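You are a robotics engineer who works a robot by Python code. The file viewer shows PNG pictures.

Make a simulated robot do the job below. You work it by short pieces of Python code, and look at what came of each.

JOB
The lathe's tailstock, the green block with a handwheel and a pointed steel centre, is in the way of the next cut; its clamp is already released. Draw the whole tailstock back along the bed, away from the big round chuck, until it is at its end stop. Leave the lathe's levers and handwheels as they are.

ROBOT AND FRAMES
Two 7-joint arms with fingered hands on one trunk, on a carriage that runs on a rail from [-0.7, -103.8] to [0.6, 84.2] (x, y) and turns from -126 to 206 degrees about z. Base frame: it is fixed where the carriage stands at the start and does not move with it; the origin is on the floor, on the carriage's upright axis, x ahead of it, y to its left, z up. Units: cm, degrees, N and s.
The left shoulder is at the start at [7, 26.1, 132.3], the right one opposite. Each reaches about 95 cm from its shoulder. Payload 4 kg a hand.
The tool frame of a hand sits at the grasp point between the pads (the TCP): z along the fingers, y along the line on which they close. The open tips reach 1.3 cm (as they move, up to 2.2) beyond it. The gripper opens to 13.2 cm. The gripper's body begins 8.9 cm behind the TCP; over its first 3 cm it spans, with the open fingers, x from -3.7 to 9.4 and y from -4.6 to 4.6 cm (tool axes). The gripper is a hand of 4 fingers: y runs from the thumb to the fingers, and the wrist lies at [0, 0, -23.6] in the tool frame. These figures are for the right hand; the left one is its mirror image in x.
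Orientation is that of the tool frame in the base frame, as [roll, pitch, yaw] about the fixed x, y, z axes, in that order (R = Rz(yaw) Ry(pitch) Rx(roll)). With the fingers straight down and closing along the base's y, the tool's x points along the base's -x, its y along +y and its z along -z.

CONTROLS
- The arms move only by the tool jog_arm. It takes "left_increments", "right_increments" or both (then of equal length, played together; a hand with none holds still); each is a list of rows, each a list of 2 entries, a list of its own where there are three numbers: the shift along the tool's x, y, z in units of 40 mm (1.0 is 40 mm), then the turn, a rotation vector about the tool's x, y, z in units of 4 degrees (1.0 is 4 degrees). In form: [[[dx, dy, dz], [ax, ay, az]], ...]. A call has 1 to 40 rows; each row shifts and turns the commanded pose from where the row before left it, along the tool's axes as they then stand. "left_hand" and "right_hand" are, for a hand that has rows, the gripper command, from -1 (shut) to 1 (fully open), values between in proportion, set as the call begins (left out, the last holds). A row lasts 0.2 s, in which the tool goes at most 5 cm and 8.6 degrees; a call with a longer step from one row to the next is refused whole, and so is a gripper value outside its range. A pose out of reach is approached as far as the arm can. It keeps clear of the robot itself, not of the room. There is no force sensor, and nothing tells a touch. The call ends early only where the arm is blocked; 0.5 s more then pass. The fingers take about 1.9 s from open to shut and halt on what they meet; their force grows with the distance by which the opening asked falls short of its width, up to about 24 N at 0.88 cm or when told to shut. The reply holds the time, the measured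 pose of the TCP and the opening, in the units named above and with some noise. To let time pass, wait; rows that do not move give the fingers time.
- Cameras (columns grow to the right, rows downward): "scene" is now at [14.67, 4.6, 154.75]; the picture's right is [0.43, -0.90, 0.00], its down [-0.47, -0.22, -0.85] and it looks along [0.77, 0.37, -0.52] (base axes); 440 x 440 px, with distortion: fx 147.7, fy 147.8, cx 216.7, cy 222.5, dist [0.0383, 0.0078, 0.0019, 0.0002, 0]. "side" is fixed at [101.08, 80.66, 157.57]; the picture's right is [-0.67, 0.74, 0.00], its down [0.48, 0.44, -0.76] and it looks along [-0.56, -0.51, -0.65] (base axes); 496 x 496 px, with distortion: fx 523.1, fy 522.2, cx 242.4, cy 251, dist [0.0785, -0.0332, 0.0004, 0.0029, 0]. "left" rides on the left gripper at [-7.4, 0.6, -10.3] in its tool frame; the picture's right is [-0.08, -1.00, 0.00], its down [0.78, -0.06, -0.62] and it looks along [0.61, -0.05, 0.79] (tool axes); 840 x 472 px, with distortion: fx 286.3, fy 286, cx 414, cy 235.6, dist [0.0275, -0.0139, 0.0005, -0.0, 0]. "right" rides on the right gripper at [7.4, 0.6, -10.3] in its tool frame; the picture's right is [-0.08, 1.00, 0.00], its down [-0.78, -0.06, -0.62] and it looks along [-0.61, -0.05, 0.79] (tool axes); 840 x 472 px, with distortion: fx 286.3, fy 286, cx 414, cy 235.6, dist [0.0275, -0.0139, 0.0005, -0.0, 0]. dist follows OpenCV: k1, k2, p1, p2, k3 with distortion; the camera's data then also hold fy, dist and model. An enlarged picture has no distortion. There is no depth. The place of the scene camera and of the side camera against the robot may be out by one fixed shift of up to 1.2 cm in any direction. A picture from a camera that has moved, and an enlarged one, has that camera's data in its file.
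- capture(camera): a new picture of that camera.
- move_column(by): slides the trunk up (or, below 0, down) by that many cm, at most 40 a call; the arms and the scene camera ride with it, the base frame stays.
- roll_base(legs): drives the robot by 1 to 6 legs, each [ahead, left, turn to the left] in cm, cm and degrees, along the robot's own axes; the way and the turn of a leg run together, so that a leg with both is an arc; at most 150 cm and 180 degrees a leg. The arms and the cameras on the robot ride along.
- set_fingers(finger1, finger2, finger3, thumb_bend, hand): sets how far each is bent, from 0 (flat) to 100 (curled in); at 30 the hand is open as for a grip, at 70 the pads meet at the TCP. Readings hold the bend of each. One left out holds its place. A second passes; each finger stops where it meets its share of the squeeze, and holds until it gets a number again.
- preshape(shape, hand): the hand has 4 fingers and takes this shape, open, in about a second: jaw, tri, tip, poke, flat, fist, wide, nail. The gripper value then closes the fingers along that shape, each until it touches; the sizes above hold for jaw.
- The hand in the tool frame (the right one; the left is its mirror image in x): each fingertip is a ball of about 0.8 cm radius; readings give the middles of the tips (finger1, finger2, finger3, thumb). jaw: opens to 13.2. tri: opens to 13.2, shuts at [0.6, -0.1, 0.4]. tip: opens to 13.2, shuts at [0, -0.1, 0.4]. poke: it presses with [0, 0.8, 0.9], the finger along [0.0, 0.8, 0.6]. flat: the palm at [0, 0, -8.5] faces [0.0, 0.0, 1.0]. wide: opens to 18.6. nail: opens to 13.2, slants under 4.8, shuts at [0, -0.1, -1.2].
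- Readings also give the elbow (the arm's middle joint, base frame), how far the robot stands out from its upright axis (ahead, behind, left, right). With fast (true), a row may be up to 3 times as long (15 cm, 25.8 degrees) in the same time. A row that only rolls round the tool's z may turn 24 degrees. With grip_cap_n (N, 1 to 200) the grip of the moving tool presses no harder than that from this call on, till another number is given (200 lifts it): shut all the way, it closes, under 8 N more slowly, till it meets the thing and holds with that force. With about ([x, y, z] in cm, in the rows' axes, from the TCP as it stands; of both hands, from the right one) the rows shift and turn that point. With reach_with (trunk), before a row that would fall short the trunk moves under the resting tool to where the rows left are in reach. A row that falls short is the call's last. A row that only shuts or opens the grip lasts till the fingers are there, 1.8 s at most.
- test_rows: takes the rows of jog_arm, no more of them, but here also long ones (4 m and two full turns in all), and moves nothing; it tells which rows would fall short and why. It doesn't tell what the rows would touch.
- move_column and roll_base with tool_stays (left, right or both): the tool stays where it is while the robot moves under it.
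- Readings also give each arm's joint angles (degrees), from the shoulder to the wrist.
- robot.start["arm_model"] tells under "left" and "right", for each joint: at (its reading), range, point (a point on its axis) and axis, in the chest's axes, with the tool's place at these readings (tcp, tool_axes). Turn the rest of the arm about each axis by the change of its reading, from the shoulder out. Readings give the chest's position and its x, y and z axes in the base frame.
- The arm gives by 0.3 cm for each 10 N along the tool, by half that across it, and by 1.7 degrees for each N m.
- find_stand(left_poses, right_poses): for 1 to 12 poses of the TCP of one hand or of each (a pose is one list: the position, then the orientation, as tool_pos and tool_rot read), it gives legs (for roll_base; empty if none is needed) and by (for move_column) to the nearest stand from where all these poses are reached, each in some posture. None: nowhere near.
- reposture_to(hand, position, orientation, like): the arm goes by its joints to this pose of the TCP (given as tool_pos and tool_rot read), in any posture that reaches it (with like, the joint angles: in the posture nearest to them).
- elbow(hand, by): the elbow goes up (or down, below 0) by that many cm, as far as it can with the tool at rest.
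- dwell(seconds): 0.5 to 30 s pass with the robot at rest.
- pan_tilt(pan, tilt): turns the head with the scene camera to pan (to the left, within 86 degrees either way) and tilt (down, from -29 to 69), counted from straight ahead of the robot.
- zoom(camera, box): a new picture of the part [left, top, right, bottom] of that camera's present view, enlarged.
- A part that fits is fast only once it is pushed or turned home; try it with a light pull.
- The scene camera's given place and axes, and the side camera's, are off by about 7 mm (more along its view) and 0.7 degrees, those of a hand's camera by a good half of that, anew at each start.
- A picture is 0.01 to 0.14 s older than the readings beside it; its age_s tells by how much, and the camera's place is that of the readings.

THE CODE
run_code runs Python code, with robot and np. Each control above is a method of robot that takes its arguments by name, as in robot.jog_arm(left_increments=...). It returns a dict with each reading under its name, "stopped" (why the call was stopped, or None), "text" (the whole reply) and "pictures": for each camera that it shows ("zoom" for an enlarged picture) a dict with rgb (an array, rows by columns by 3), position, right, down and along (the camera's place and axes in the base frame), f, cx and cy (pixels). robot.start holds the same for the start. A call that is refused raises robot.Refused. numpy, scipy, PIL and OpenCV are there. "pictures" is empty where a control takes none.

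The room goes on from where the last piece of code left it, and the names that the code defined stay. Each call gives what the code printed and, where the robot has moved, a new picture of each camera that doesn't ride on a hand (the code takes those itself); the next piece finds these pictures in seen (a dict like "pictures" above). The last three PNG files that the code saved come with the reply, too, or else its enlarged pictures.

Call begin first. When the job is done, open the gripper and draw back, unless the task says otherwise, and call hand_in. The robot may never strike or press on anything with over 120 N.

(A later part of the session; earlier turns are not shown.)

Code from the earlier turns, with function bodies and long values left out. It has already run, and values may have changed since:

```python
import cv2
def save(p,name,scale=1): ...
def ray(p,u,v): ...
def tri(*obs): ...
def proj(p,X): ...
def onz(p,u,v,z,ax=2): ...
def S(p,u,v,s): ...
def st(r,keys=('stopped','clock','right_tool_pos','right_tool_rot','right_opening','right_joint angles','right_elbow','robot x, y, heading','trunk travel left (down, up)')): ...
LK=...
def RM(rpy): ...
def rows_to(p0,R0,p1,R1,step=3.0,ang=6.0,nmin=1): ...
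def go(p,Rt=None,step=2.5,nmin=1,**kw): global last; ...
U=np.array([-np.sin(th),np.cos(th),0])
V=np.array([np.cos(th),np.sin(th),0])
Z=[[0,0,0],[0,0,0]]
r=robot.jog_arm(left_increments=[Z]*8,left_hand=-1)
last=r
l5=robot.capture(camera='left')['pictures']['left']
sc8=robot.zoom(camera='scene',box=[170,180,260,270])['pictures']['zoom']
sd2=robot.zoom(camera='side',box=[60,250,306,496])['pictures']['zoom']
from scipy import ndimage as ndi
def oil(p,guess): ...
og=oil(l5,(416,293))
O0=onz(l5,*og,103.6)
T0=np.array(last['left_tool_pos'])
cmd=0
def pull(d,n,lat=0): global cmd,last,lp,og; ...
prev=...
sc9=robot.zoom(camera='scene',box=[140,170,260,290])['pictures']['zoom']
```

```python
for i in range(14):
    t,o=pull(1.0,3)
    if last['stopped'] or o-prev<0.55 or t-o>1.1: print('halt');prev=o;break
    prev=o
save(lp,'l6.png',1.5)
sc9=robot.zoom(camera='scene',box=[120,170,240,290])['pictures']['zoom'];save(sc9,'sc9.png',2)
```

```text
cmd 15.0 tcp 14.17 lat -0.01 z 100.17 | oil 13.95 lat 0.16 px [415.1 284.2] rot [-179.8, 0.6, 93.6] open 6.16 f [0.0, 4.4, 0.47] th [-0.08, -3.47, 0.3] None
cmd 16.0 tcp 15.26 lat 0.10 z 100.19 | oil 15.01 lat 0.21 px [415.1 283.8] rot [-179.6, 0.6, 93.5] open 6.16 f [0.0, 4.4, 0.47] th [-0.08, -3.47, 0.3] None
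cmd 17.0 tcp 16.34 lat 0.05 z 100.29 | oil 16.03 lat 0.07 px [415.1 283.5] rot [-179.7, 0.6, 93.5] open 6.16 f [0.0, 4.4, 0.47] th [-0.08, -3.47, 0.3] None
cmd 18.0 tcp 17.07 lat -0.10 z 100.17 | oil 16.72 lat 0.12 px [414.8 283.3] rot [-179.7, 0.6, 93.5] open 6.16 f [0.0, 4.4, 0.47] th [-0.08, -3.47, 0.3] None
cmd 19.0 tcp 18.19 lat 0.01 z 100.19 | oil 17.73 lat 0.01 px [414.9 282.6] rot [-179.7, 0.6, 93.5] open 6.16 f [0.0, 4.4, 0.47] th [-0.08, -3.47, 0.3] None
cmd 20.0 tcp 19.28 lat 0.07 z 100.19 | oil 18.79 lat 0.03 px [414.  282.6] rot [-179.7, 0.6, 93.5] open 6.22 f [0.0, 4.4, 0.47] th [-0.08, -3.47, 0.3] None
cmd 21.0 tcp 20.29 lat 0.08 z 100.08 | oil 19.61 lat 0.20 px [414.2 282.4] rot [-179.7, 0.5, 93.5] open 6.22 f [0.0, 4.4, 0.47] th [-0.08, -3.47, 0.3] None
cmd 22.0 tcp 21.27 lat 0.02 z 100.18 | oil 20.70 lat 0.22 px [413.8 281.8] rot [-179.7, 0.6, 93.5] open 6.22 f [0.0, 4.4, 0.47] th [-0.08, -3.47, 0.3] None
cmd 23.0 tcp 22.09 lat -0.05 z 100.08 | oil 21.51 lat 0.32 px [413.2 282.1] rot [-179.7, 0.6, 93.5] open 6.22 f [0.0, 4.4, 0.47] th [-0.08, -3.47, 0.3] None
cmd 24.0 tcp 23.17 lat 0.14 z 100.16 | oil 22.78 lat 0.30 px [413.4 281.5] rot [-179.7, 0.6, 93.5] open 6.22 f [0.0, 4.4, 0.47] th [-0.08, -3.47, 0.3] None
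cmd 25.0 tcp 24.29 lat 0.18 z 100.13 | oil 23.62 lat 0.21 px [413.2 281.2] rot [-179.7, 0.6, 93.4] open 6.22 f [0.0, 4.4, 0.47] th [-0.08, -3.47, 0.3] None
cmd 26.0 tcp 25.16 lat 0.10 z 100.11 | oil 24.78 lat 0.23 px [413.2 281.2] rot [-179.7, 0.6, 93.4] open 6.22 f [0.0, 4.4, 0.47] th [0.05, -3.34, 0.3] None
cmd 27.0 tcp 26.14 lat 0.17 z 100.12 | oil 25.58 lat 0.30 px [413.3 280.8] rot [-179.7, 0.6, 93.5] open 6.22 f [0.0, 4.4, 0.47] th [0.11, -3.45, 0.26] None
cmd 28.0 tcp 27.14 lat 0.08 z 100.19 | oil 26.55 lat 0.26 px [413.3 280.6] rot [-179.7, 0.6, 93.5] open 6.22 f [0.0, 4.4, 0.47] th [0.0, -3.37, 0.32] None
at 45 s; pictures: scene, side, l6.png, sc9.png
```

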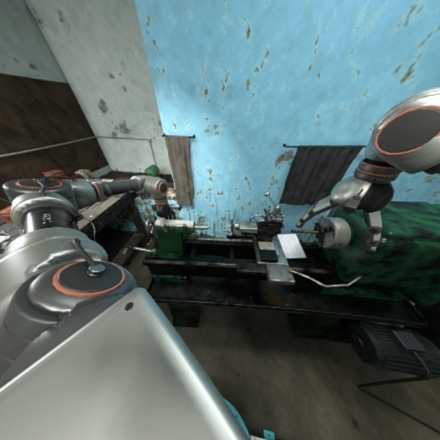

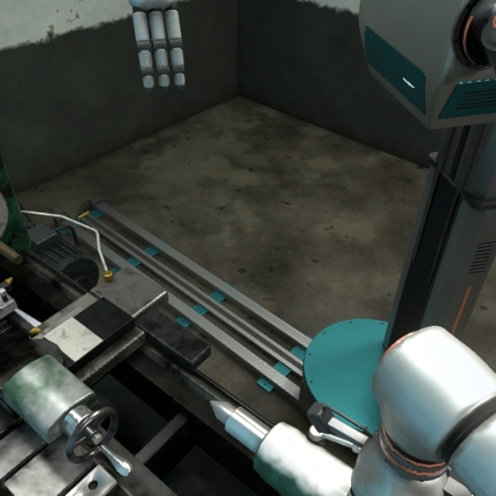

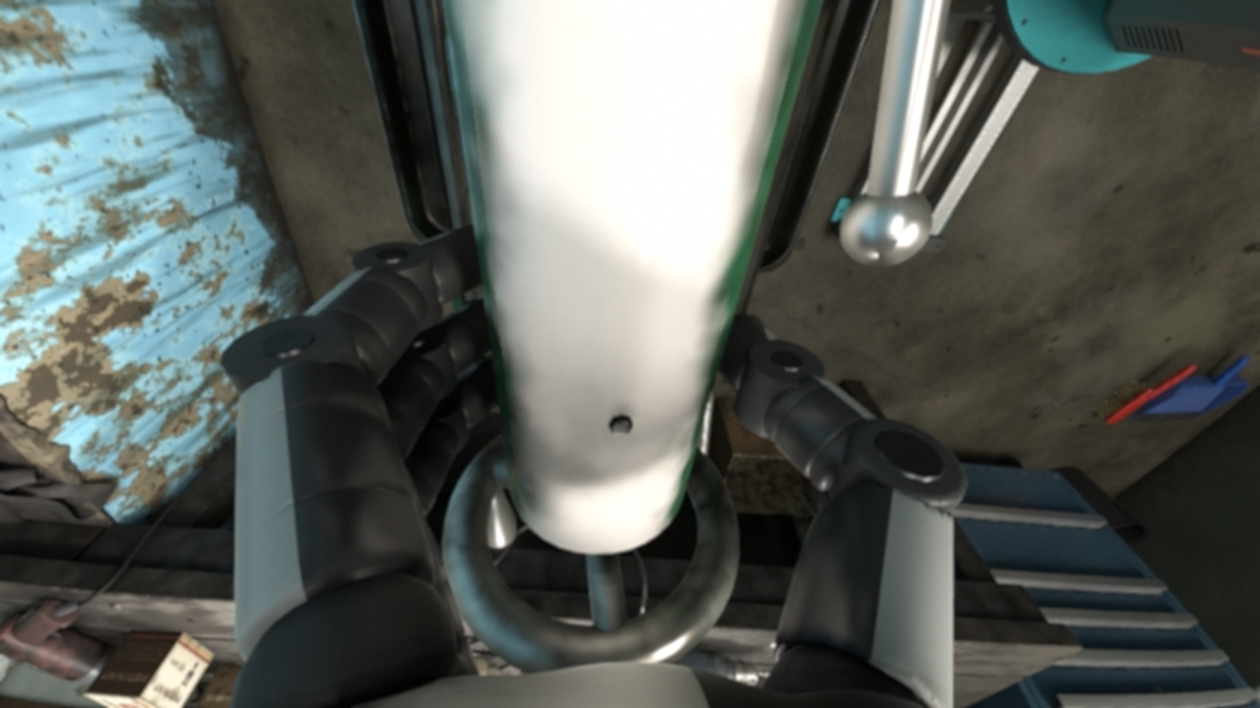

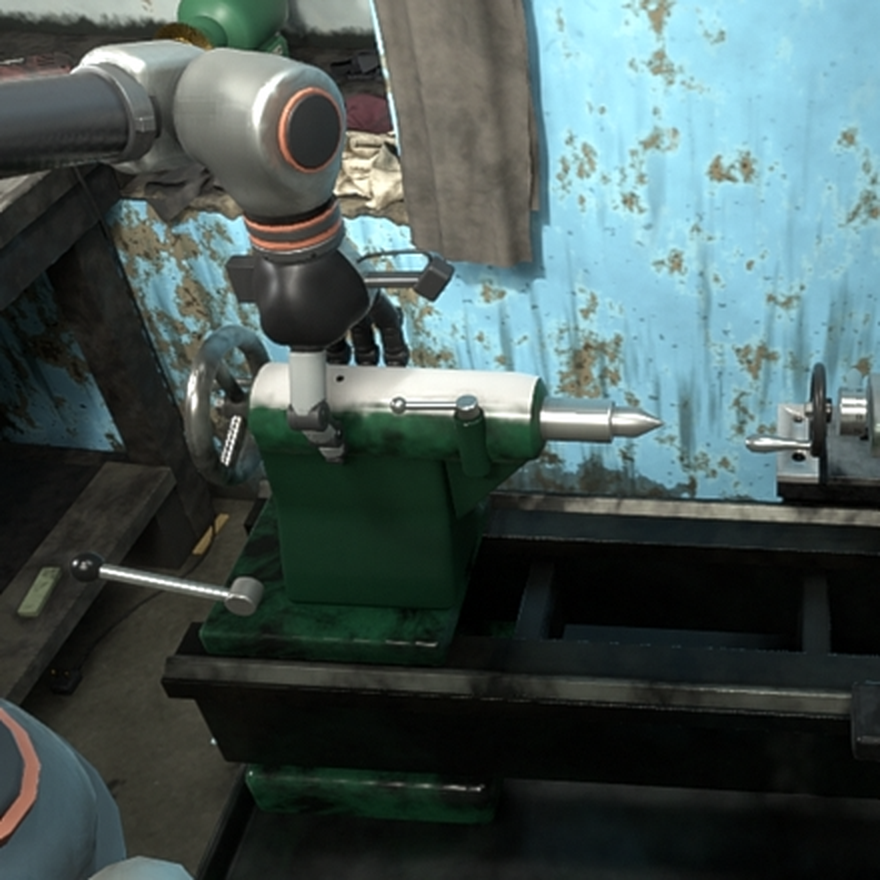

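```python
BOX=[190,375,290,475]
def sidez(): return robot.zoom(camera='side',box=BOX)['pictures']['zoom']
s0=sidez();save(s0,'s0.png',1.5)
g0=cv2.cvtColor(s0['rgb'],cv2.COLOR_RGB2GRAY)
tipX=np.array([76.9,26.0,99.9])+U*26.6
a,b=proj(s0,[tipX,tipX+U]);pxcm=b-a;print(a,pxcm)
x0,y0,x1,y1=90,110,260,270
tpl=g0[y0:y1,x0:x1]
def sideshift():
    global sp
    sp=sidez();g=cv2.cvtColor(sp['rgb'],cv2.COLOR_RGB2GRAY)
    m=cv2.matchTemplate(g,tpl,cv2.TM_CCOEFF_NORMED);_,mx,_,loc=cv2.minMaxLoc(m)
    d=np.array(loc)-[x0,y0]
    return float(d@pxcm/(pxcm@pxcm)),mx,d
ps=0
for i in range(4):
    t,o=pull(0.5,2);s,mx,d=sideshift();print('   side',round(s,2),round(mx,2),d)
    if last['stopped'] or s-ps<0.25: ps=s;print('halt');break
    ps=s
save(sp,'s1.png',1.5)
sc9=robot.zoom(camera='scene',box=[130,200,210,280])['pictures']['zoom'];save(sc9,'sc9.png',2)
```

```text
[130.99402859 151.82440835] [30.00624136 21.44704605]
cmd 28.5 tcp 27.60 lat 0.13 z 100.19 | oil 26.94 lat 0.43 px [413.2 280.5] rot [-179.7, 0.6, 93.5] open 6.17 f [0.0, 4.4, 0.47] th [0.0, -3.37, 0.32] None
   side 0.5 1.0 [15 11]
cmd 29.0 tcp 28.14 lat 0.19 z 100.06 | oil 27.14 lat 0.44 px [414.2 274.4] rot [-179.7, 0.6, 93.5] open 6.16 f [0.0, 4.4, 0.47] th [0.0, -3.37, 0.32] None
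   side 0.6 1.0 [18 13]
halt
at 47 s; pictures: scene, side, s0.png, s1.png, sc9.png
```

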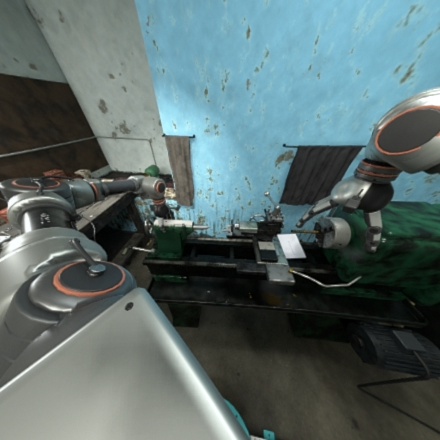

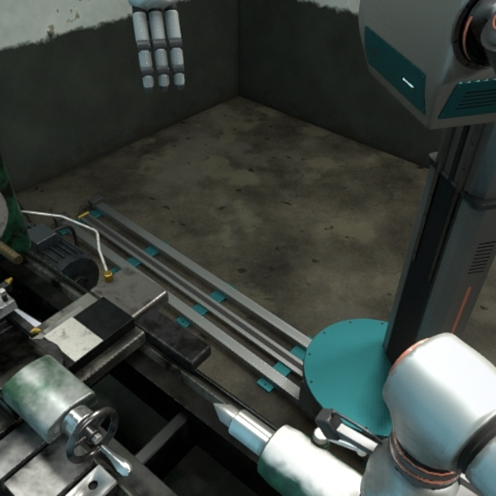

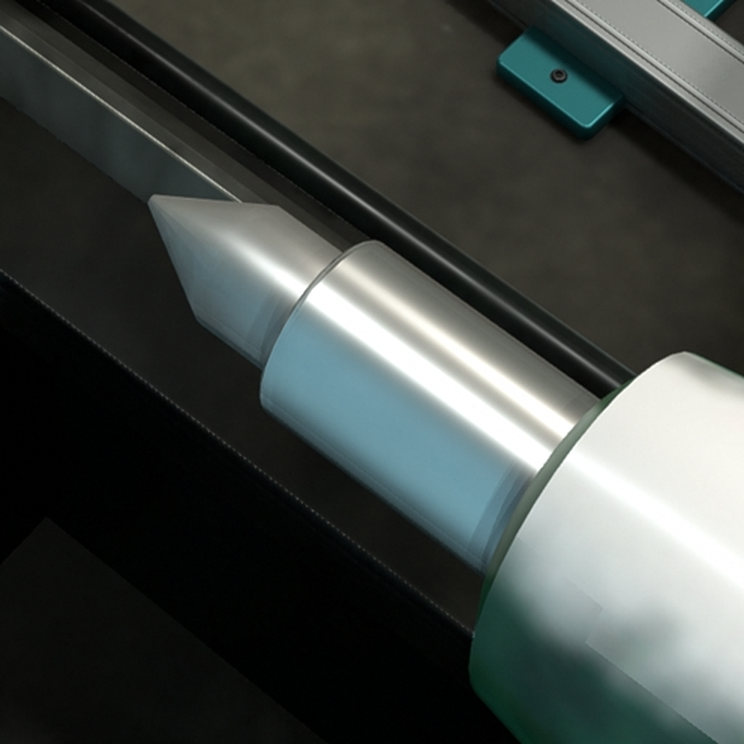

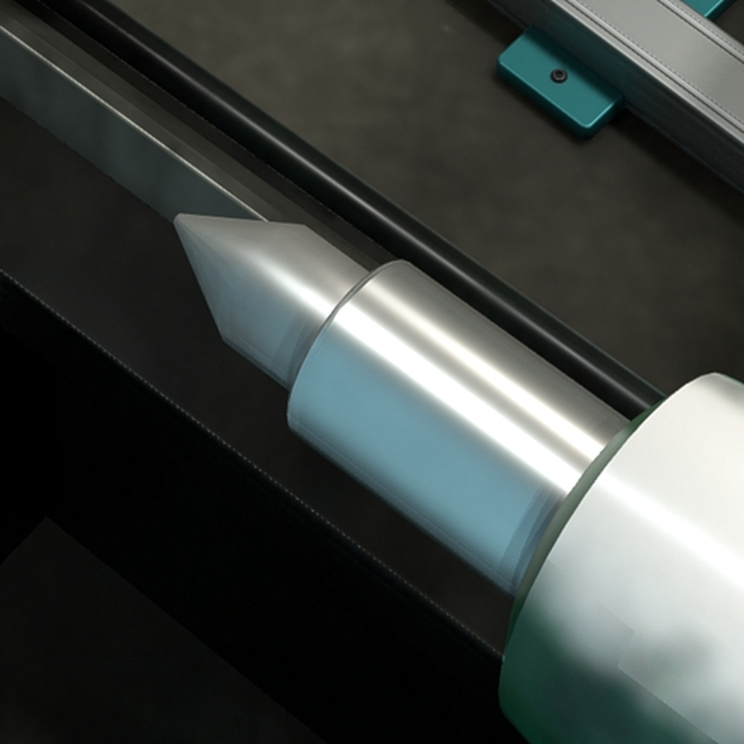

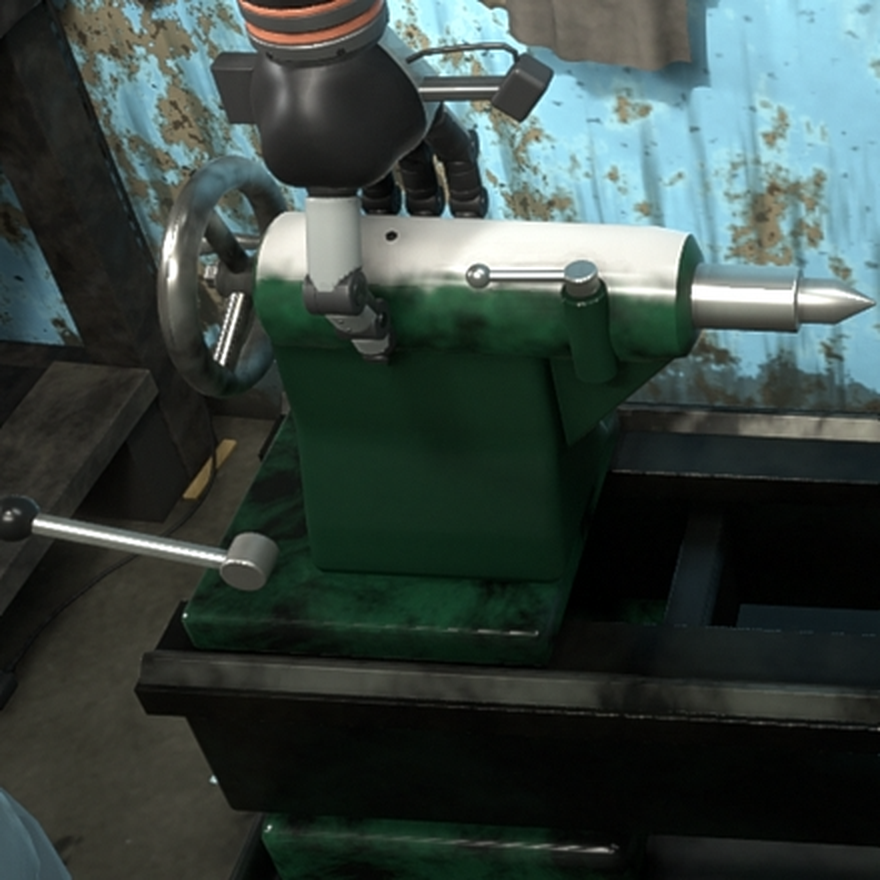

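```python
for i in range(2):
    t,o=pull(0.4,2);s,mx,d=sideshift();print('   side',round(s,2),round(mx,2),d)
save(lp,'l7.png',1.5)
```

```text
cmd 29.4 tcp 28.56 lat 0.04 z 100.02 | oil 27.16 lat 0.26 px [415.1 267.4] rot [-179.7, 0.6, 93.5] open 6.12 f [0.0, 4.4, 0.47] th [0.0, -3.37, 0.32] None
   side 0.6 1.0 [18 13]
cmd 29.8 tcp 28.68 lat 0.12 z 99.97 | oil 27.09 lat 0.33 px [414.4 262.5] rot [-179.8, 0.6, 93.4] open 6.09 f [0.0, 4.4, 0.47] th [0.0, -3.37, 0.32] None
   side 0.6 1.0 [18 13]
at 48 s; pictures: scene, side, l7.png
```

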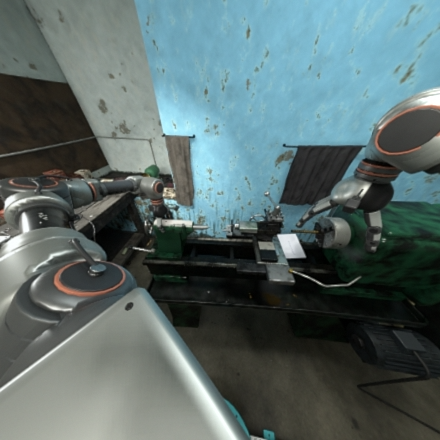

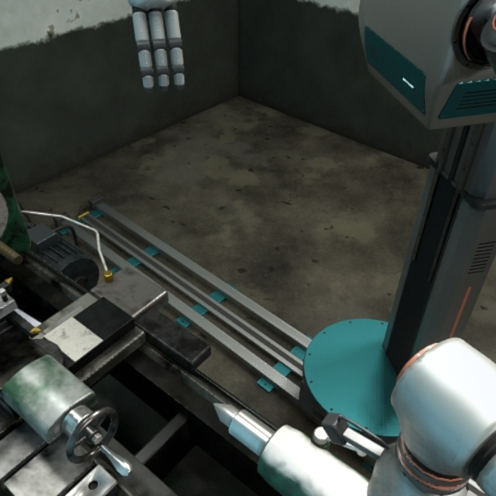

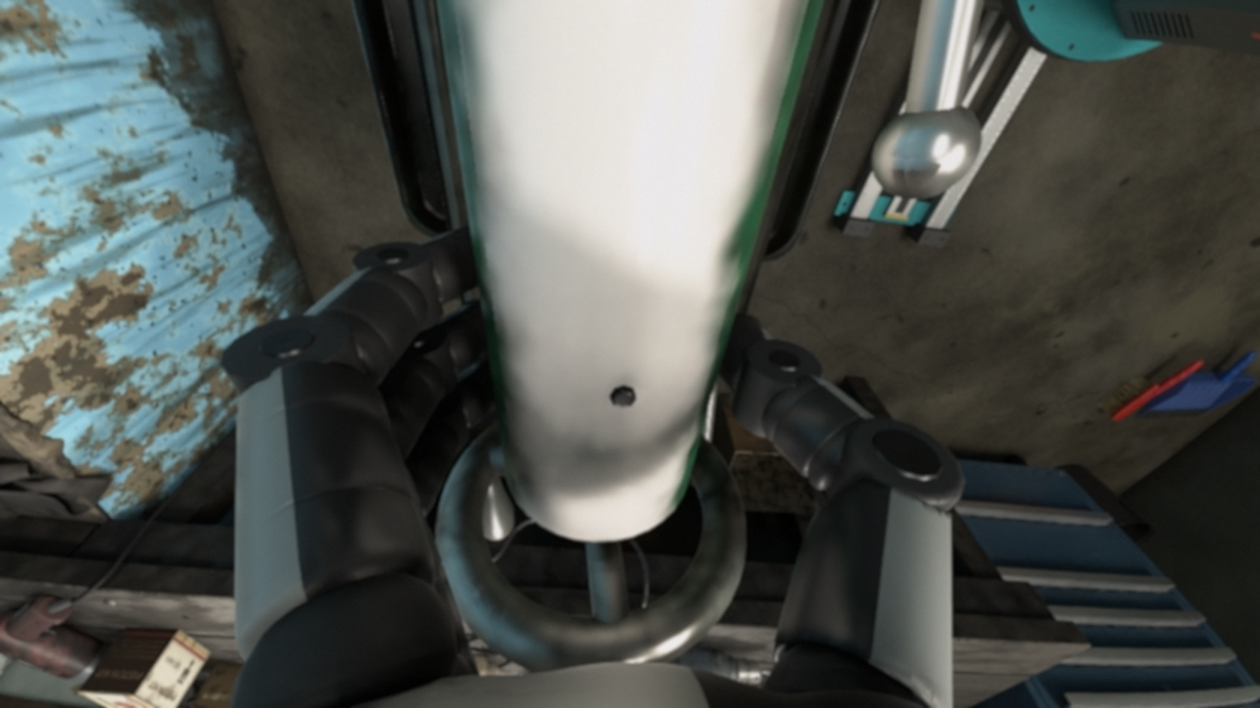

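```python
last=robot.jog_arm(left_increments=[[[-0.05,0,0],[0,0,0]]]*2)
last=robot.jog_arm(left_increments=[Z]*6,left_hand=0.8);st(last,LK)
print(sideshift())
if last['left_opening']>10:
    last=robot.jog_arm(left_increments=[[[0,0,-0.5],[0,0,0]]]*10);st(last,LK)
print(sideshift())
l8=robot.capture(camera='left')['pictures']['left'];save(l8,'l8.png',1.5)
sc10=robot.zoom(camera='scene',box=[125,195,215,285])['pictures']['zoom'];save(sc10,'sc10.png',2)
```

```text
stopped None
clock 51.6
left_tool_pos [73.34, 78.55, 100.28]
left_tool_rot [-179.7, 0.1, 94.3]
left_opening 11.96
left_bend [34.0, 34.0, 34.0, 33.0]
left_fingertips [[-2.31, 6.67, 0.51], [-0.01, 6.72, 0.53], [2.26, 6.81, 0.51], [0.0, -6.94, 0.37]]
left_joint angles [50.4, 93.3, -68.0, 74.8, -82.9, 73.9, -159.6]
left_elbow [43.82, 90.86, 132.79]
robot x, y, heading [0.32, 43.77, -35.2]
trunk travel left (down, up) [-80.0, 14.0]
(0.6019948981685876, 0.9976736307144165, array([18, 13]))
stopped None
clock 54.7
left_tool_pos [73.48, 78.49, 120.34]
left_tool_rot [-179.7, 0.1, 94.3]
left_opening 11.96
left_bend [34.0, 34.0, 34.0, 33.0]
left_fingertips [[-2.31, 6.67, 0.51], [-0.01, 6.72, 0.53], [2.26, 6.81, 0.51], [0.0, -6.94, 0.37]]
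left_joint angles [63.4, 91.6, -43.9, 72.7, -95.1, 109.1, -159.8]
left_elbow [44.39, 90.08, 133.69]
robot x, y, heading [0.32, 43.77, -35.2]
trunk travel left (down, up) [-80.0, 14.0]
(0.6019948981685876, 0.9976794719696045, array([18, 13]))
at 55 s; pictures: scene, side, l8.png, sc10.png
```

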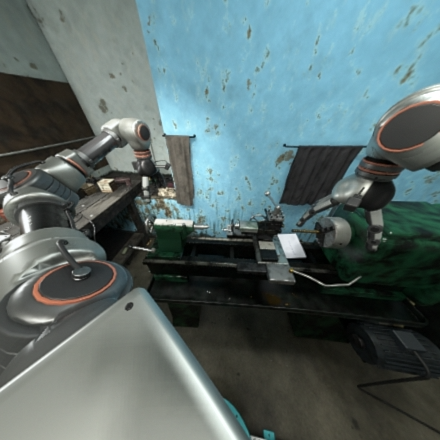

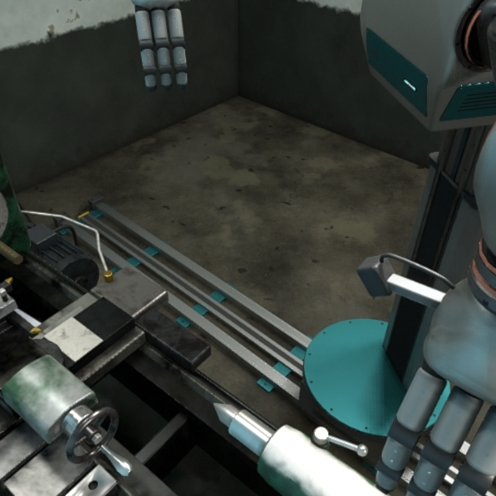

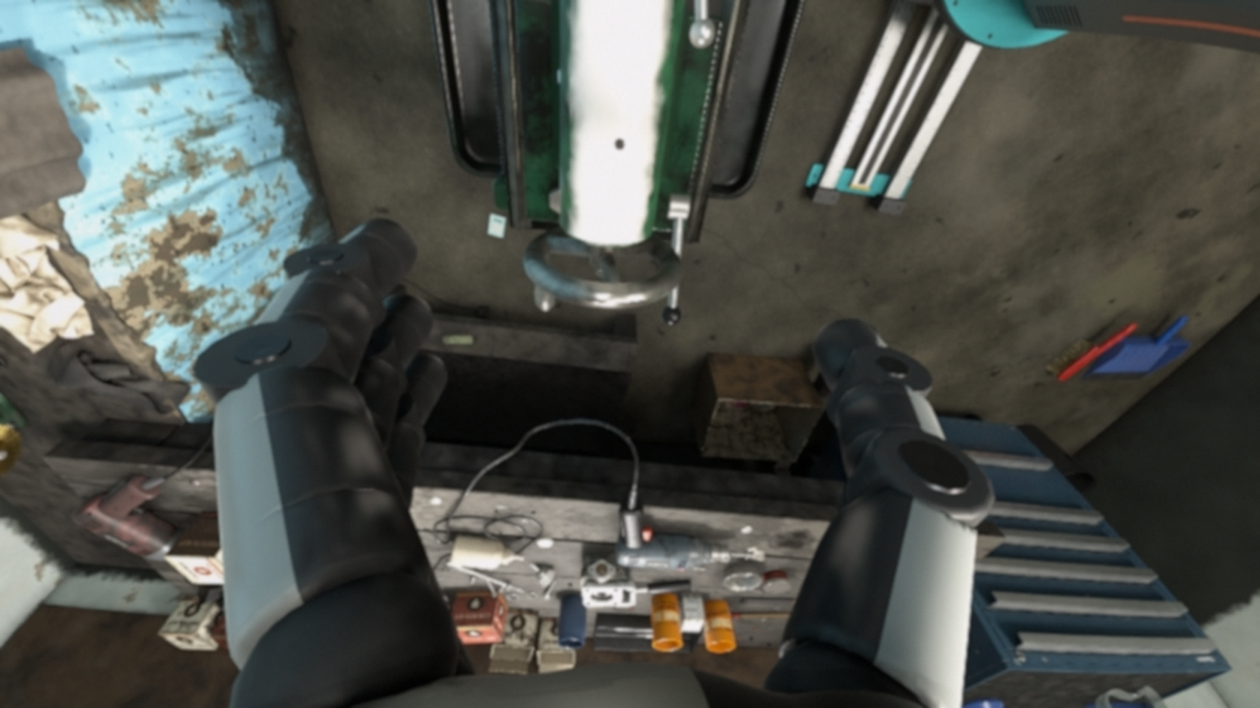

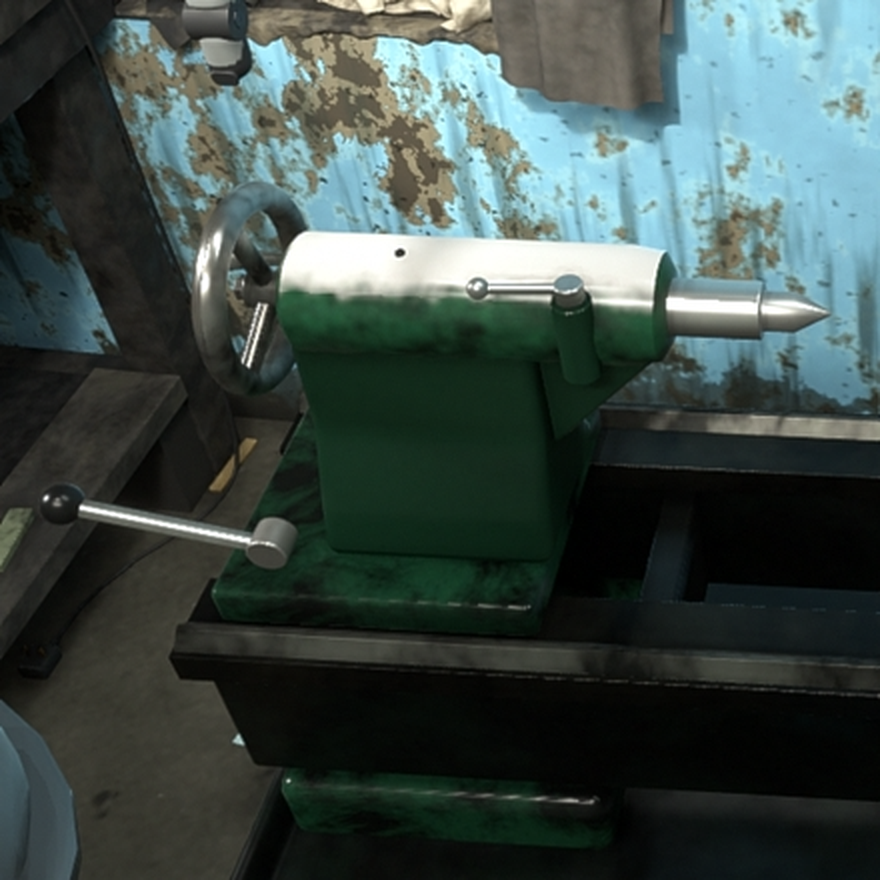

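```python
p=np.array(last['left_tool_pos'])
rows=rows_to(p,RM(last['left_tool_rot']),[52,70,121],RM([180,0,130]))
t=robot.test_rows(left_increments=rows)['text'];print(t)
if 'every row is in reach' in t:
    last=robot.jog_arm(left_increments=rows,left_hand=1);st(last,LK)
robot.dwell(seconds=2)
print(sideshift())
sc11=robot.zoom(camera='scene',box=[120,150,340,320])['pictures']['zoom'];save(sc11,'sc11.png',2.4)
sd3=robot.zoom(camera='side',box=[0,200,496,496])['pictures']['zoom'];save(sd3,'sd3.png',2)
```

```text
every row is in reach
left fingertips at the last pose, as now bent (base frame): [[58.5, 72.7, 120.4], [57.0, 74.5, 120.4], [55.5, 76.2, 120.4], [46.5, 65.8, 120.5]]
stopped None
clock 56.8
left_tool_pos [51.77, 70.11, 120.93]
left_tool_rot [179.8, -0.1, 129.8]
left_opening 13.21
left_bend [30.0, 30.0, 29.0, 27.0]
left_fingertips [[-2.28, 7.33, 0.48], [-0.05, 7.34, 0.57], [2.23, 7.42, 0.62], [0.03, -7.54, 0.39]]
left_joint angles [68.2, 114.2, -53.4, 121.7, -73.8, 99.2, -93.3]
left_elbow [32.09, 96.26, 138.4]
robot x, y, heading [0.32, 43.77, -35.2]
trunk travel left (down, up) [-80.0, 14.0]
(0.6019948981685876, 0.997665524482727, array([18, 13]))
at 59 s; pictures: scene, side, sc11.png, sd3.png
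```

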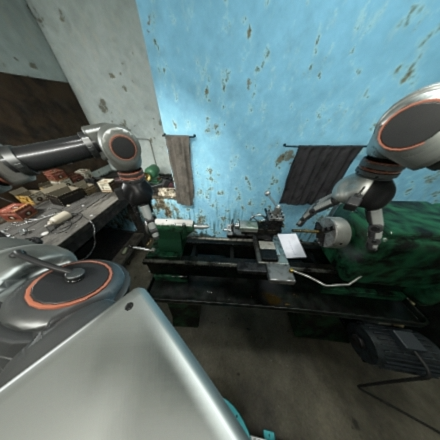

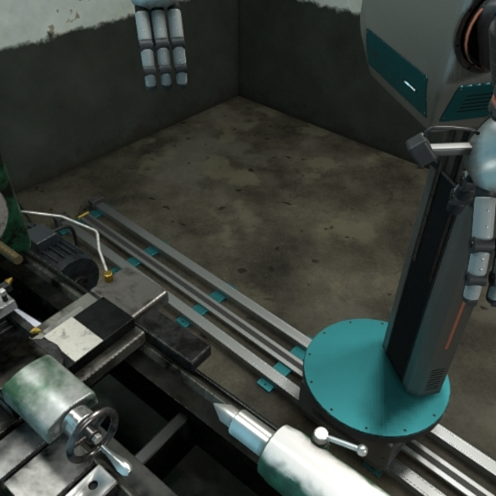

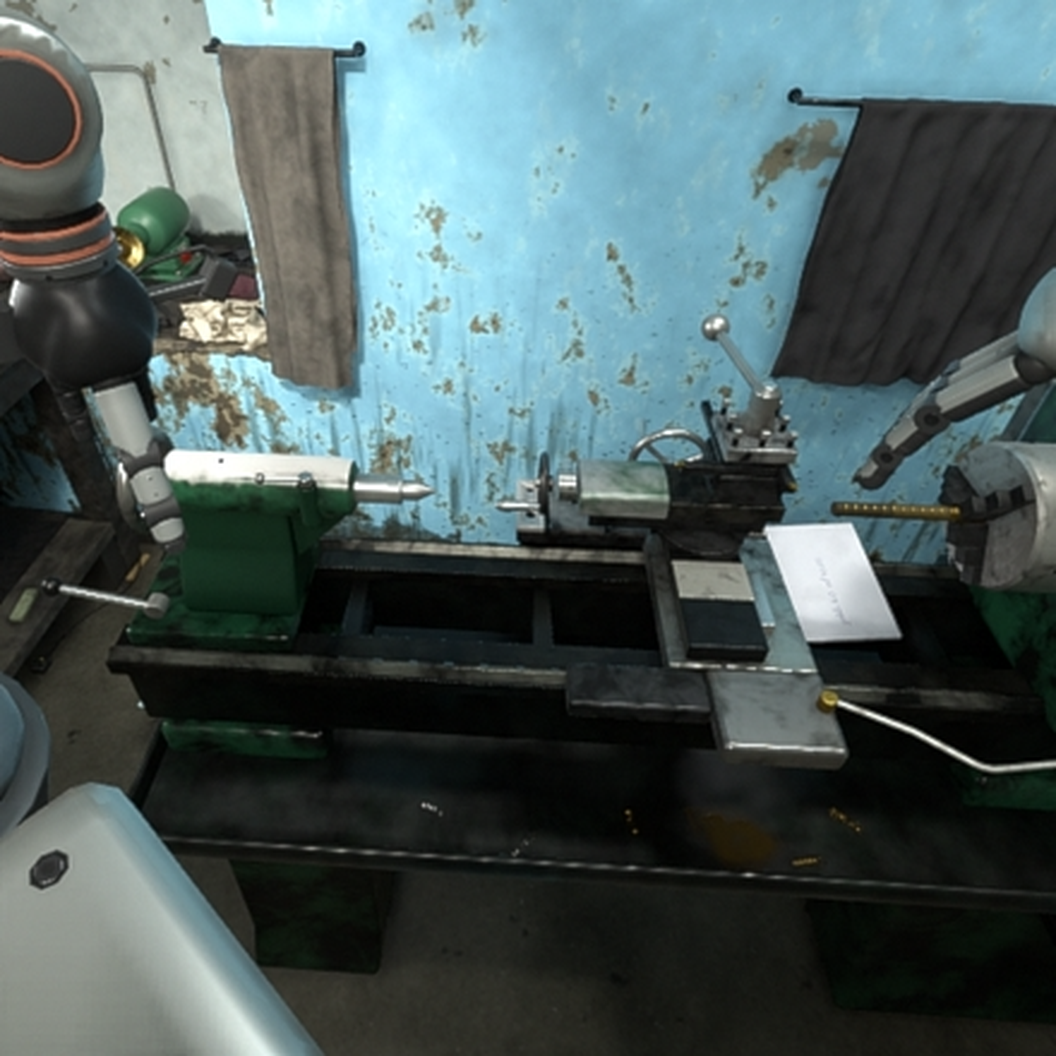

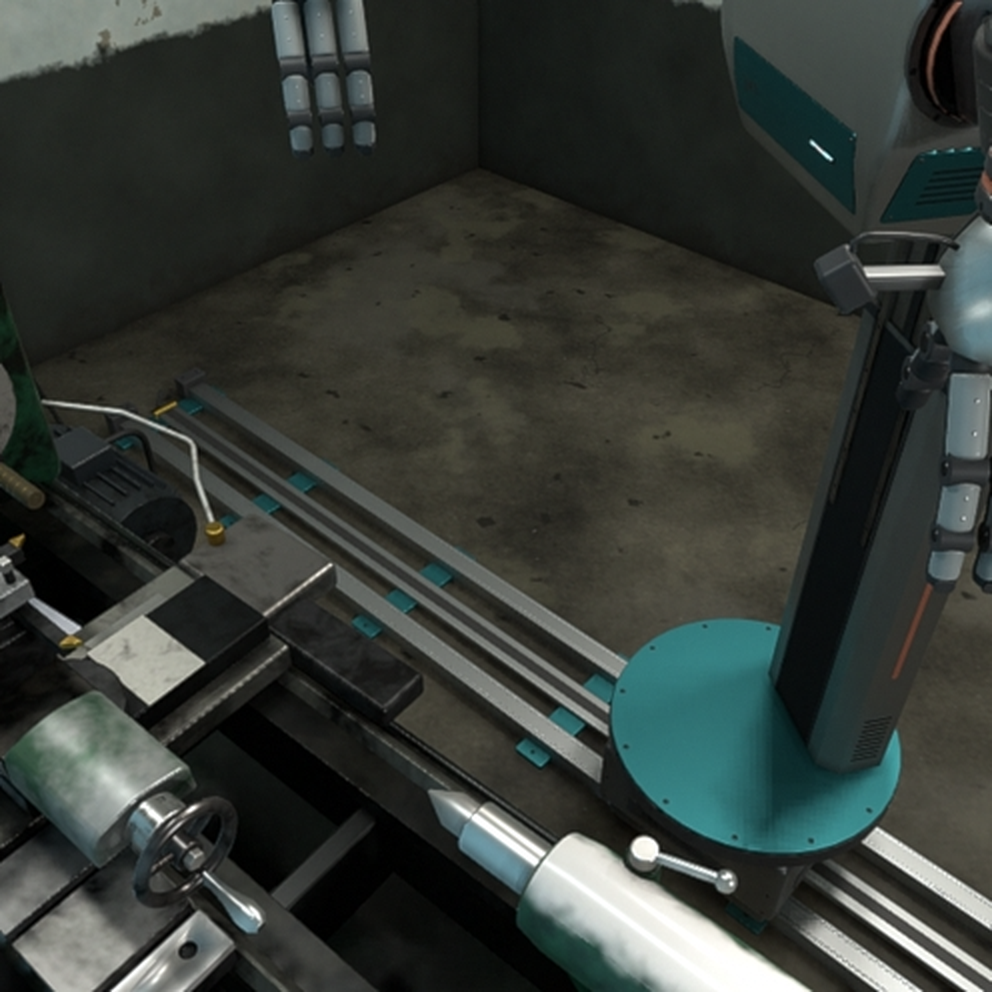

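Request:
hand_in()

```text
Handed in.
```

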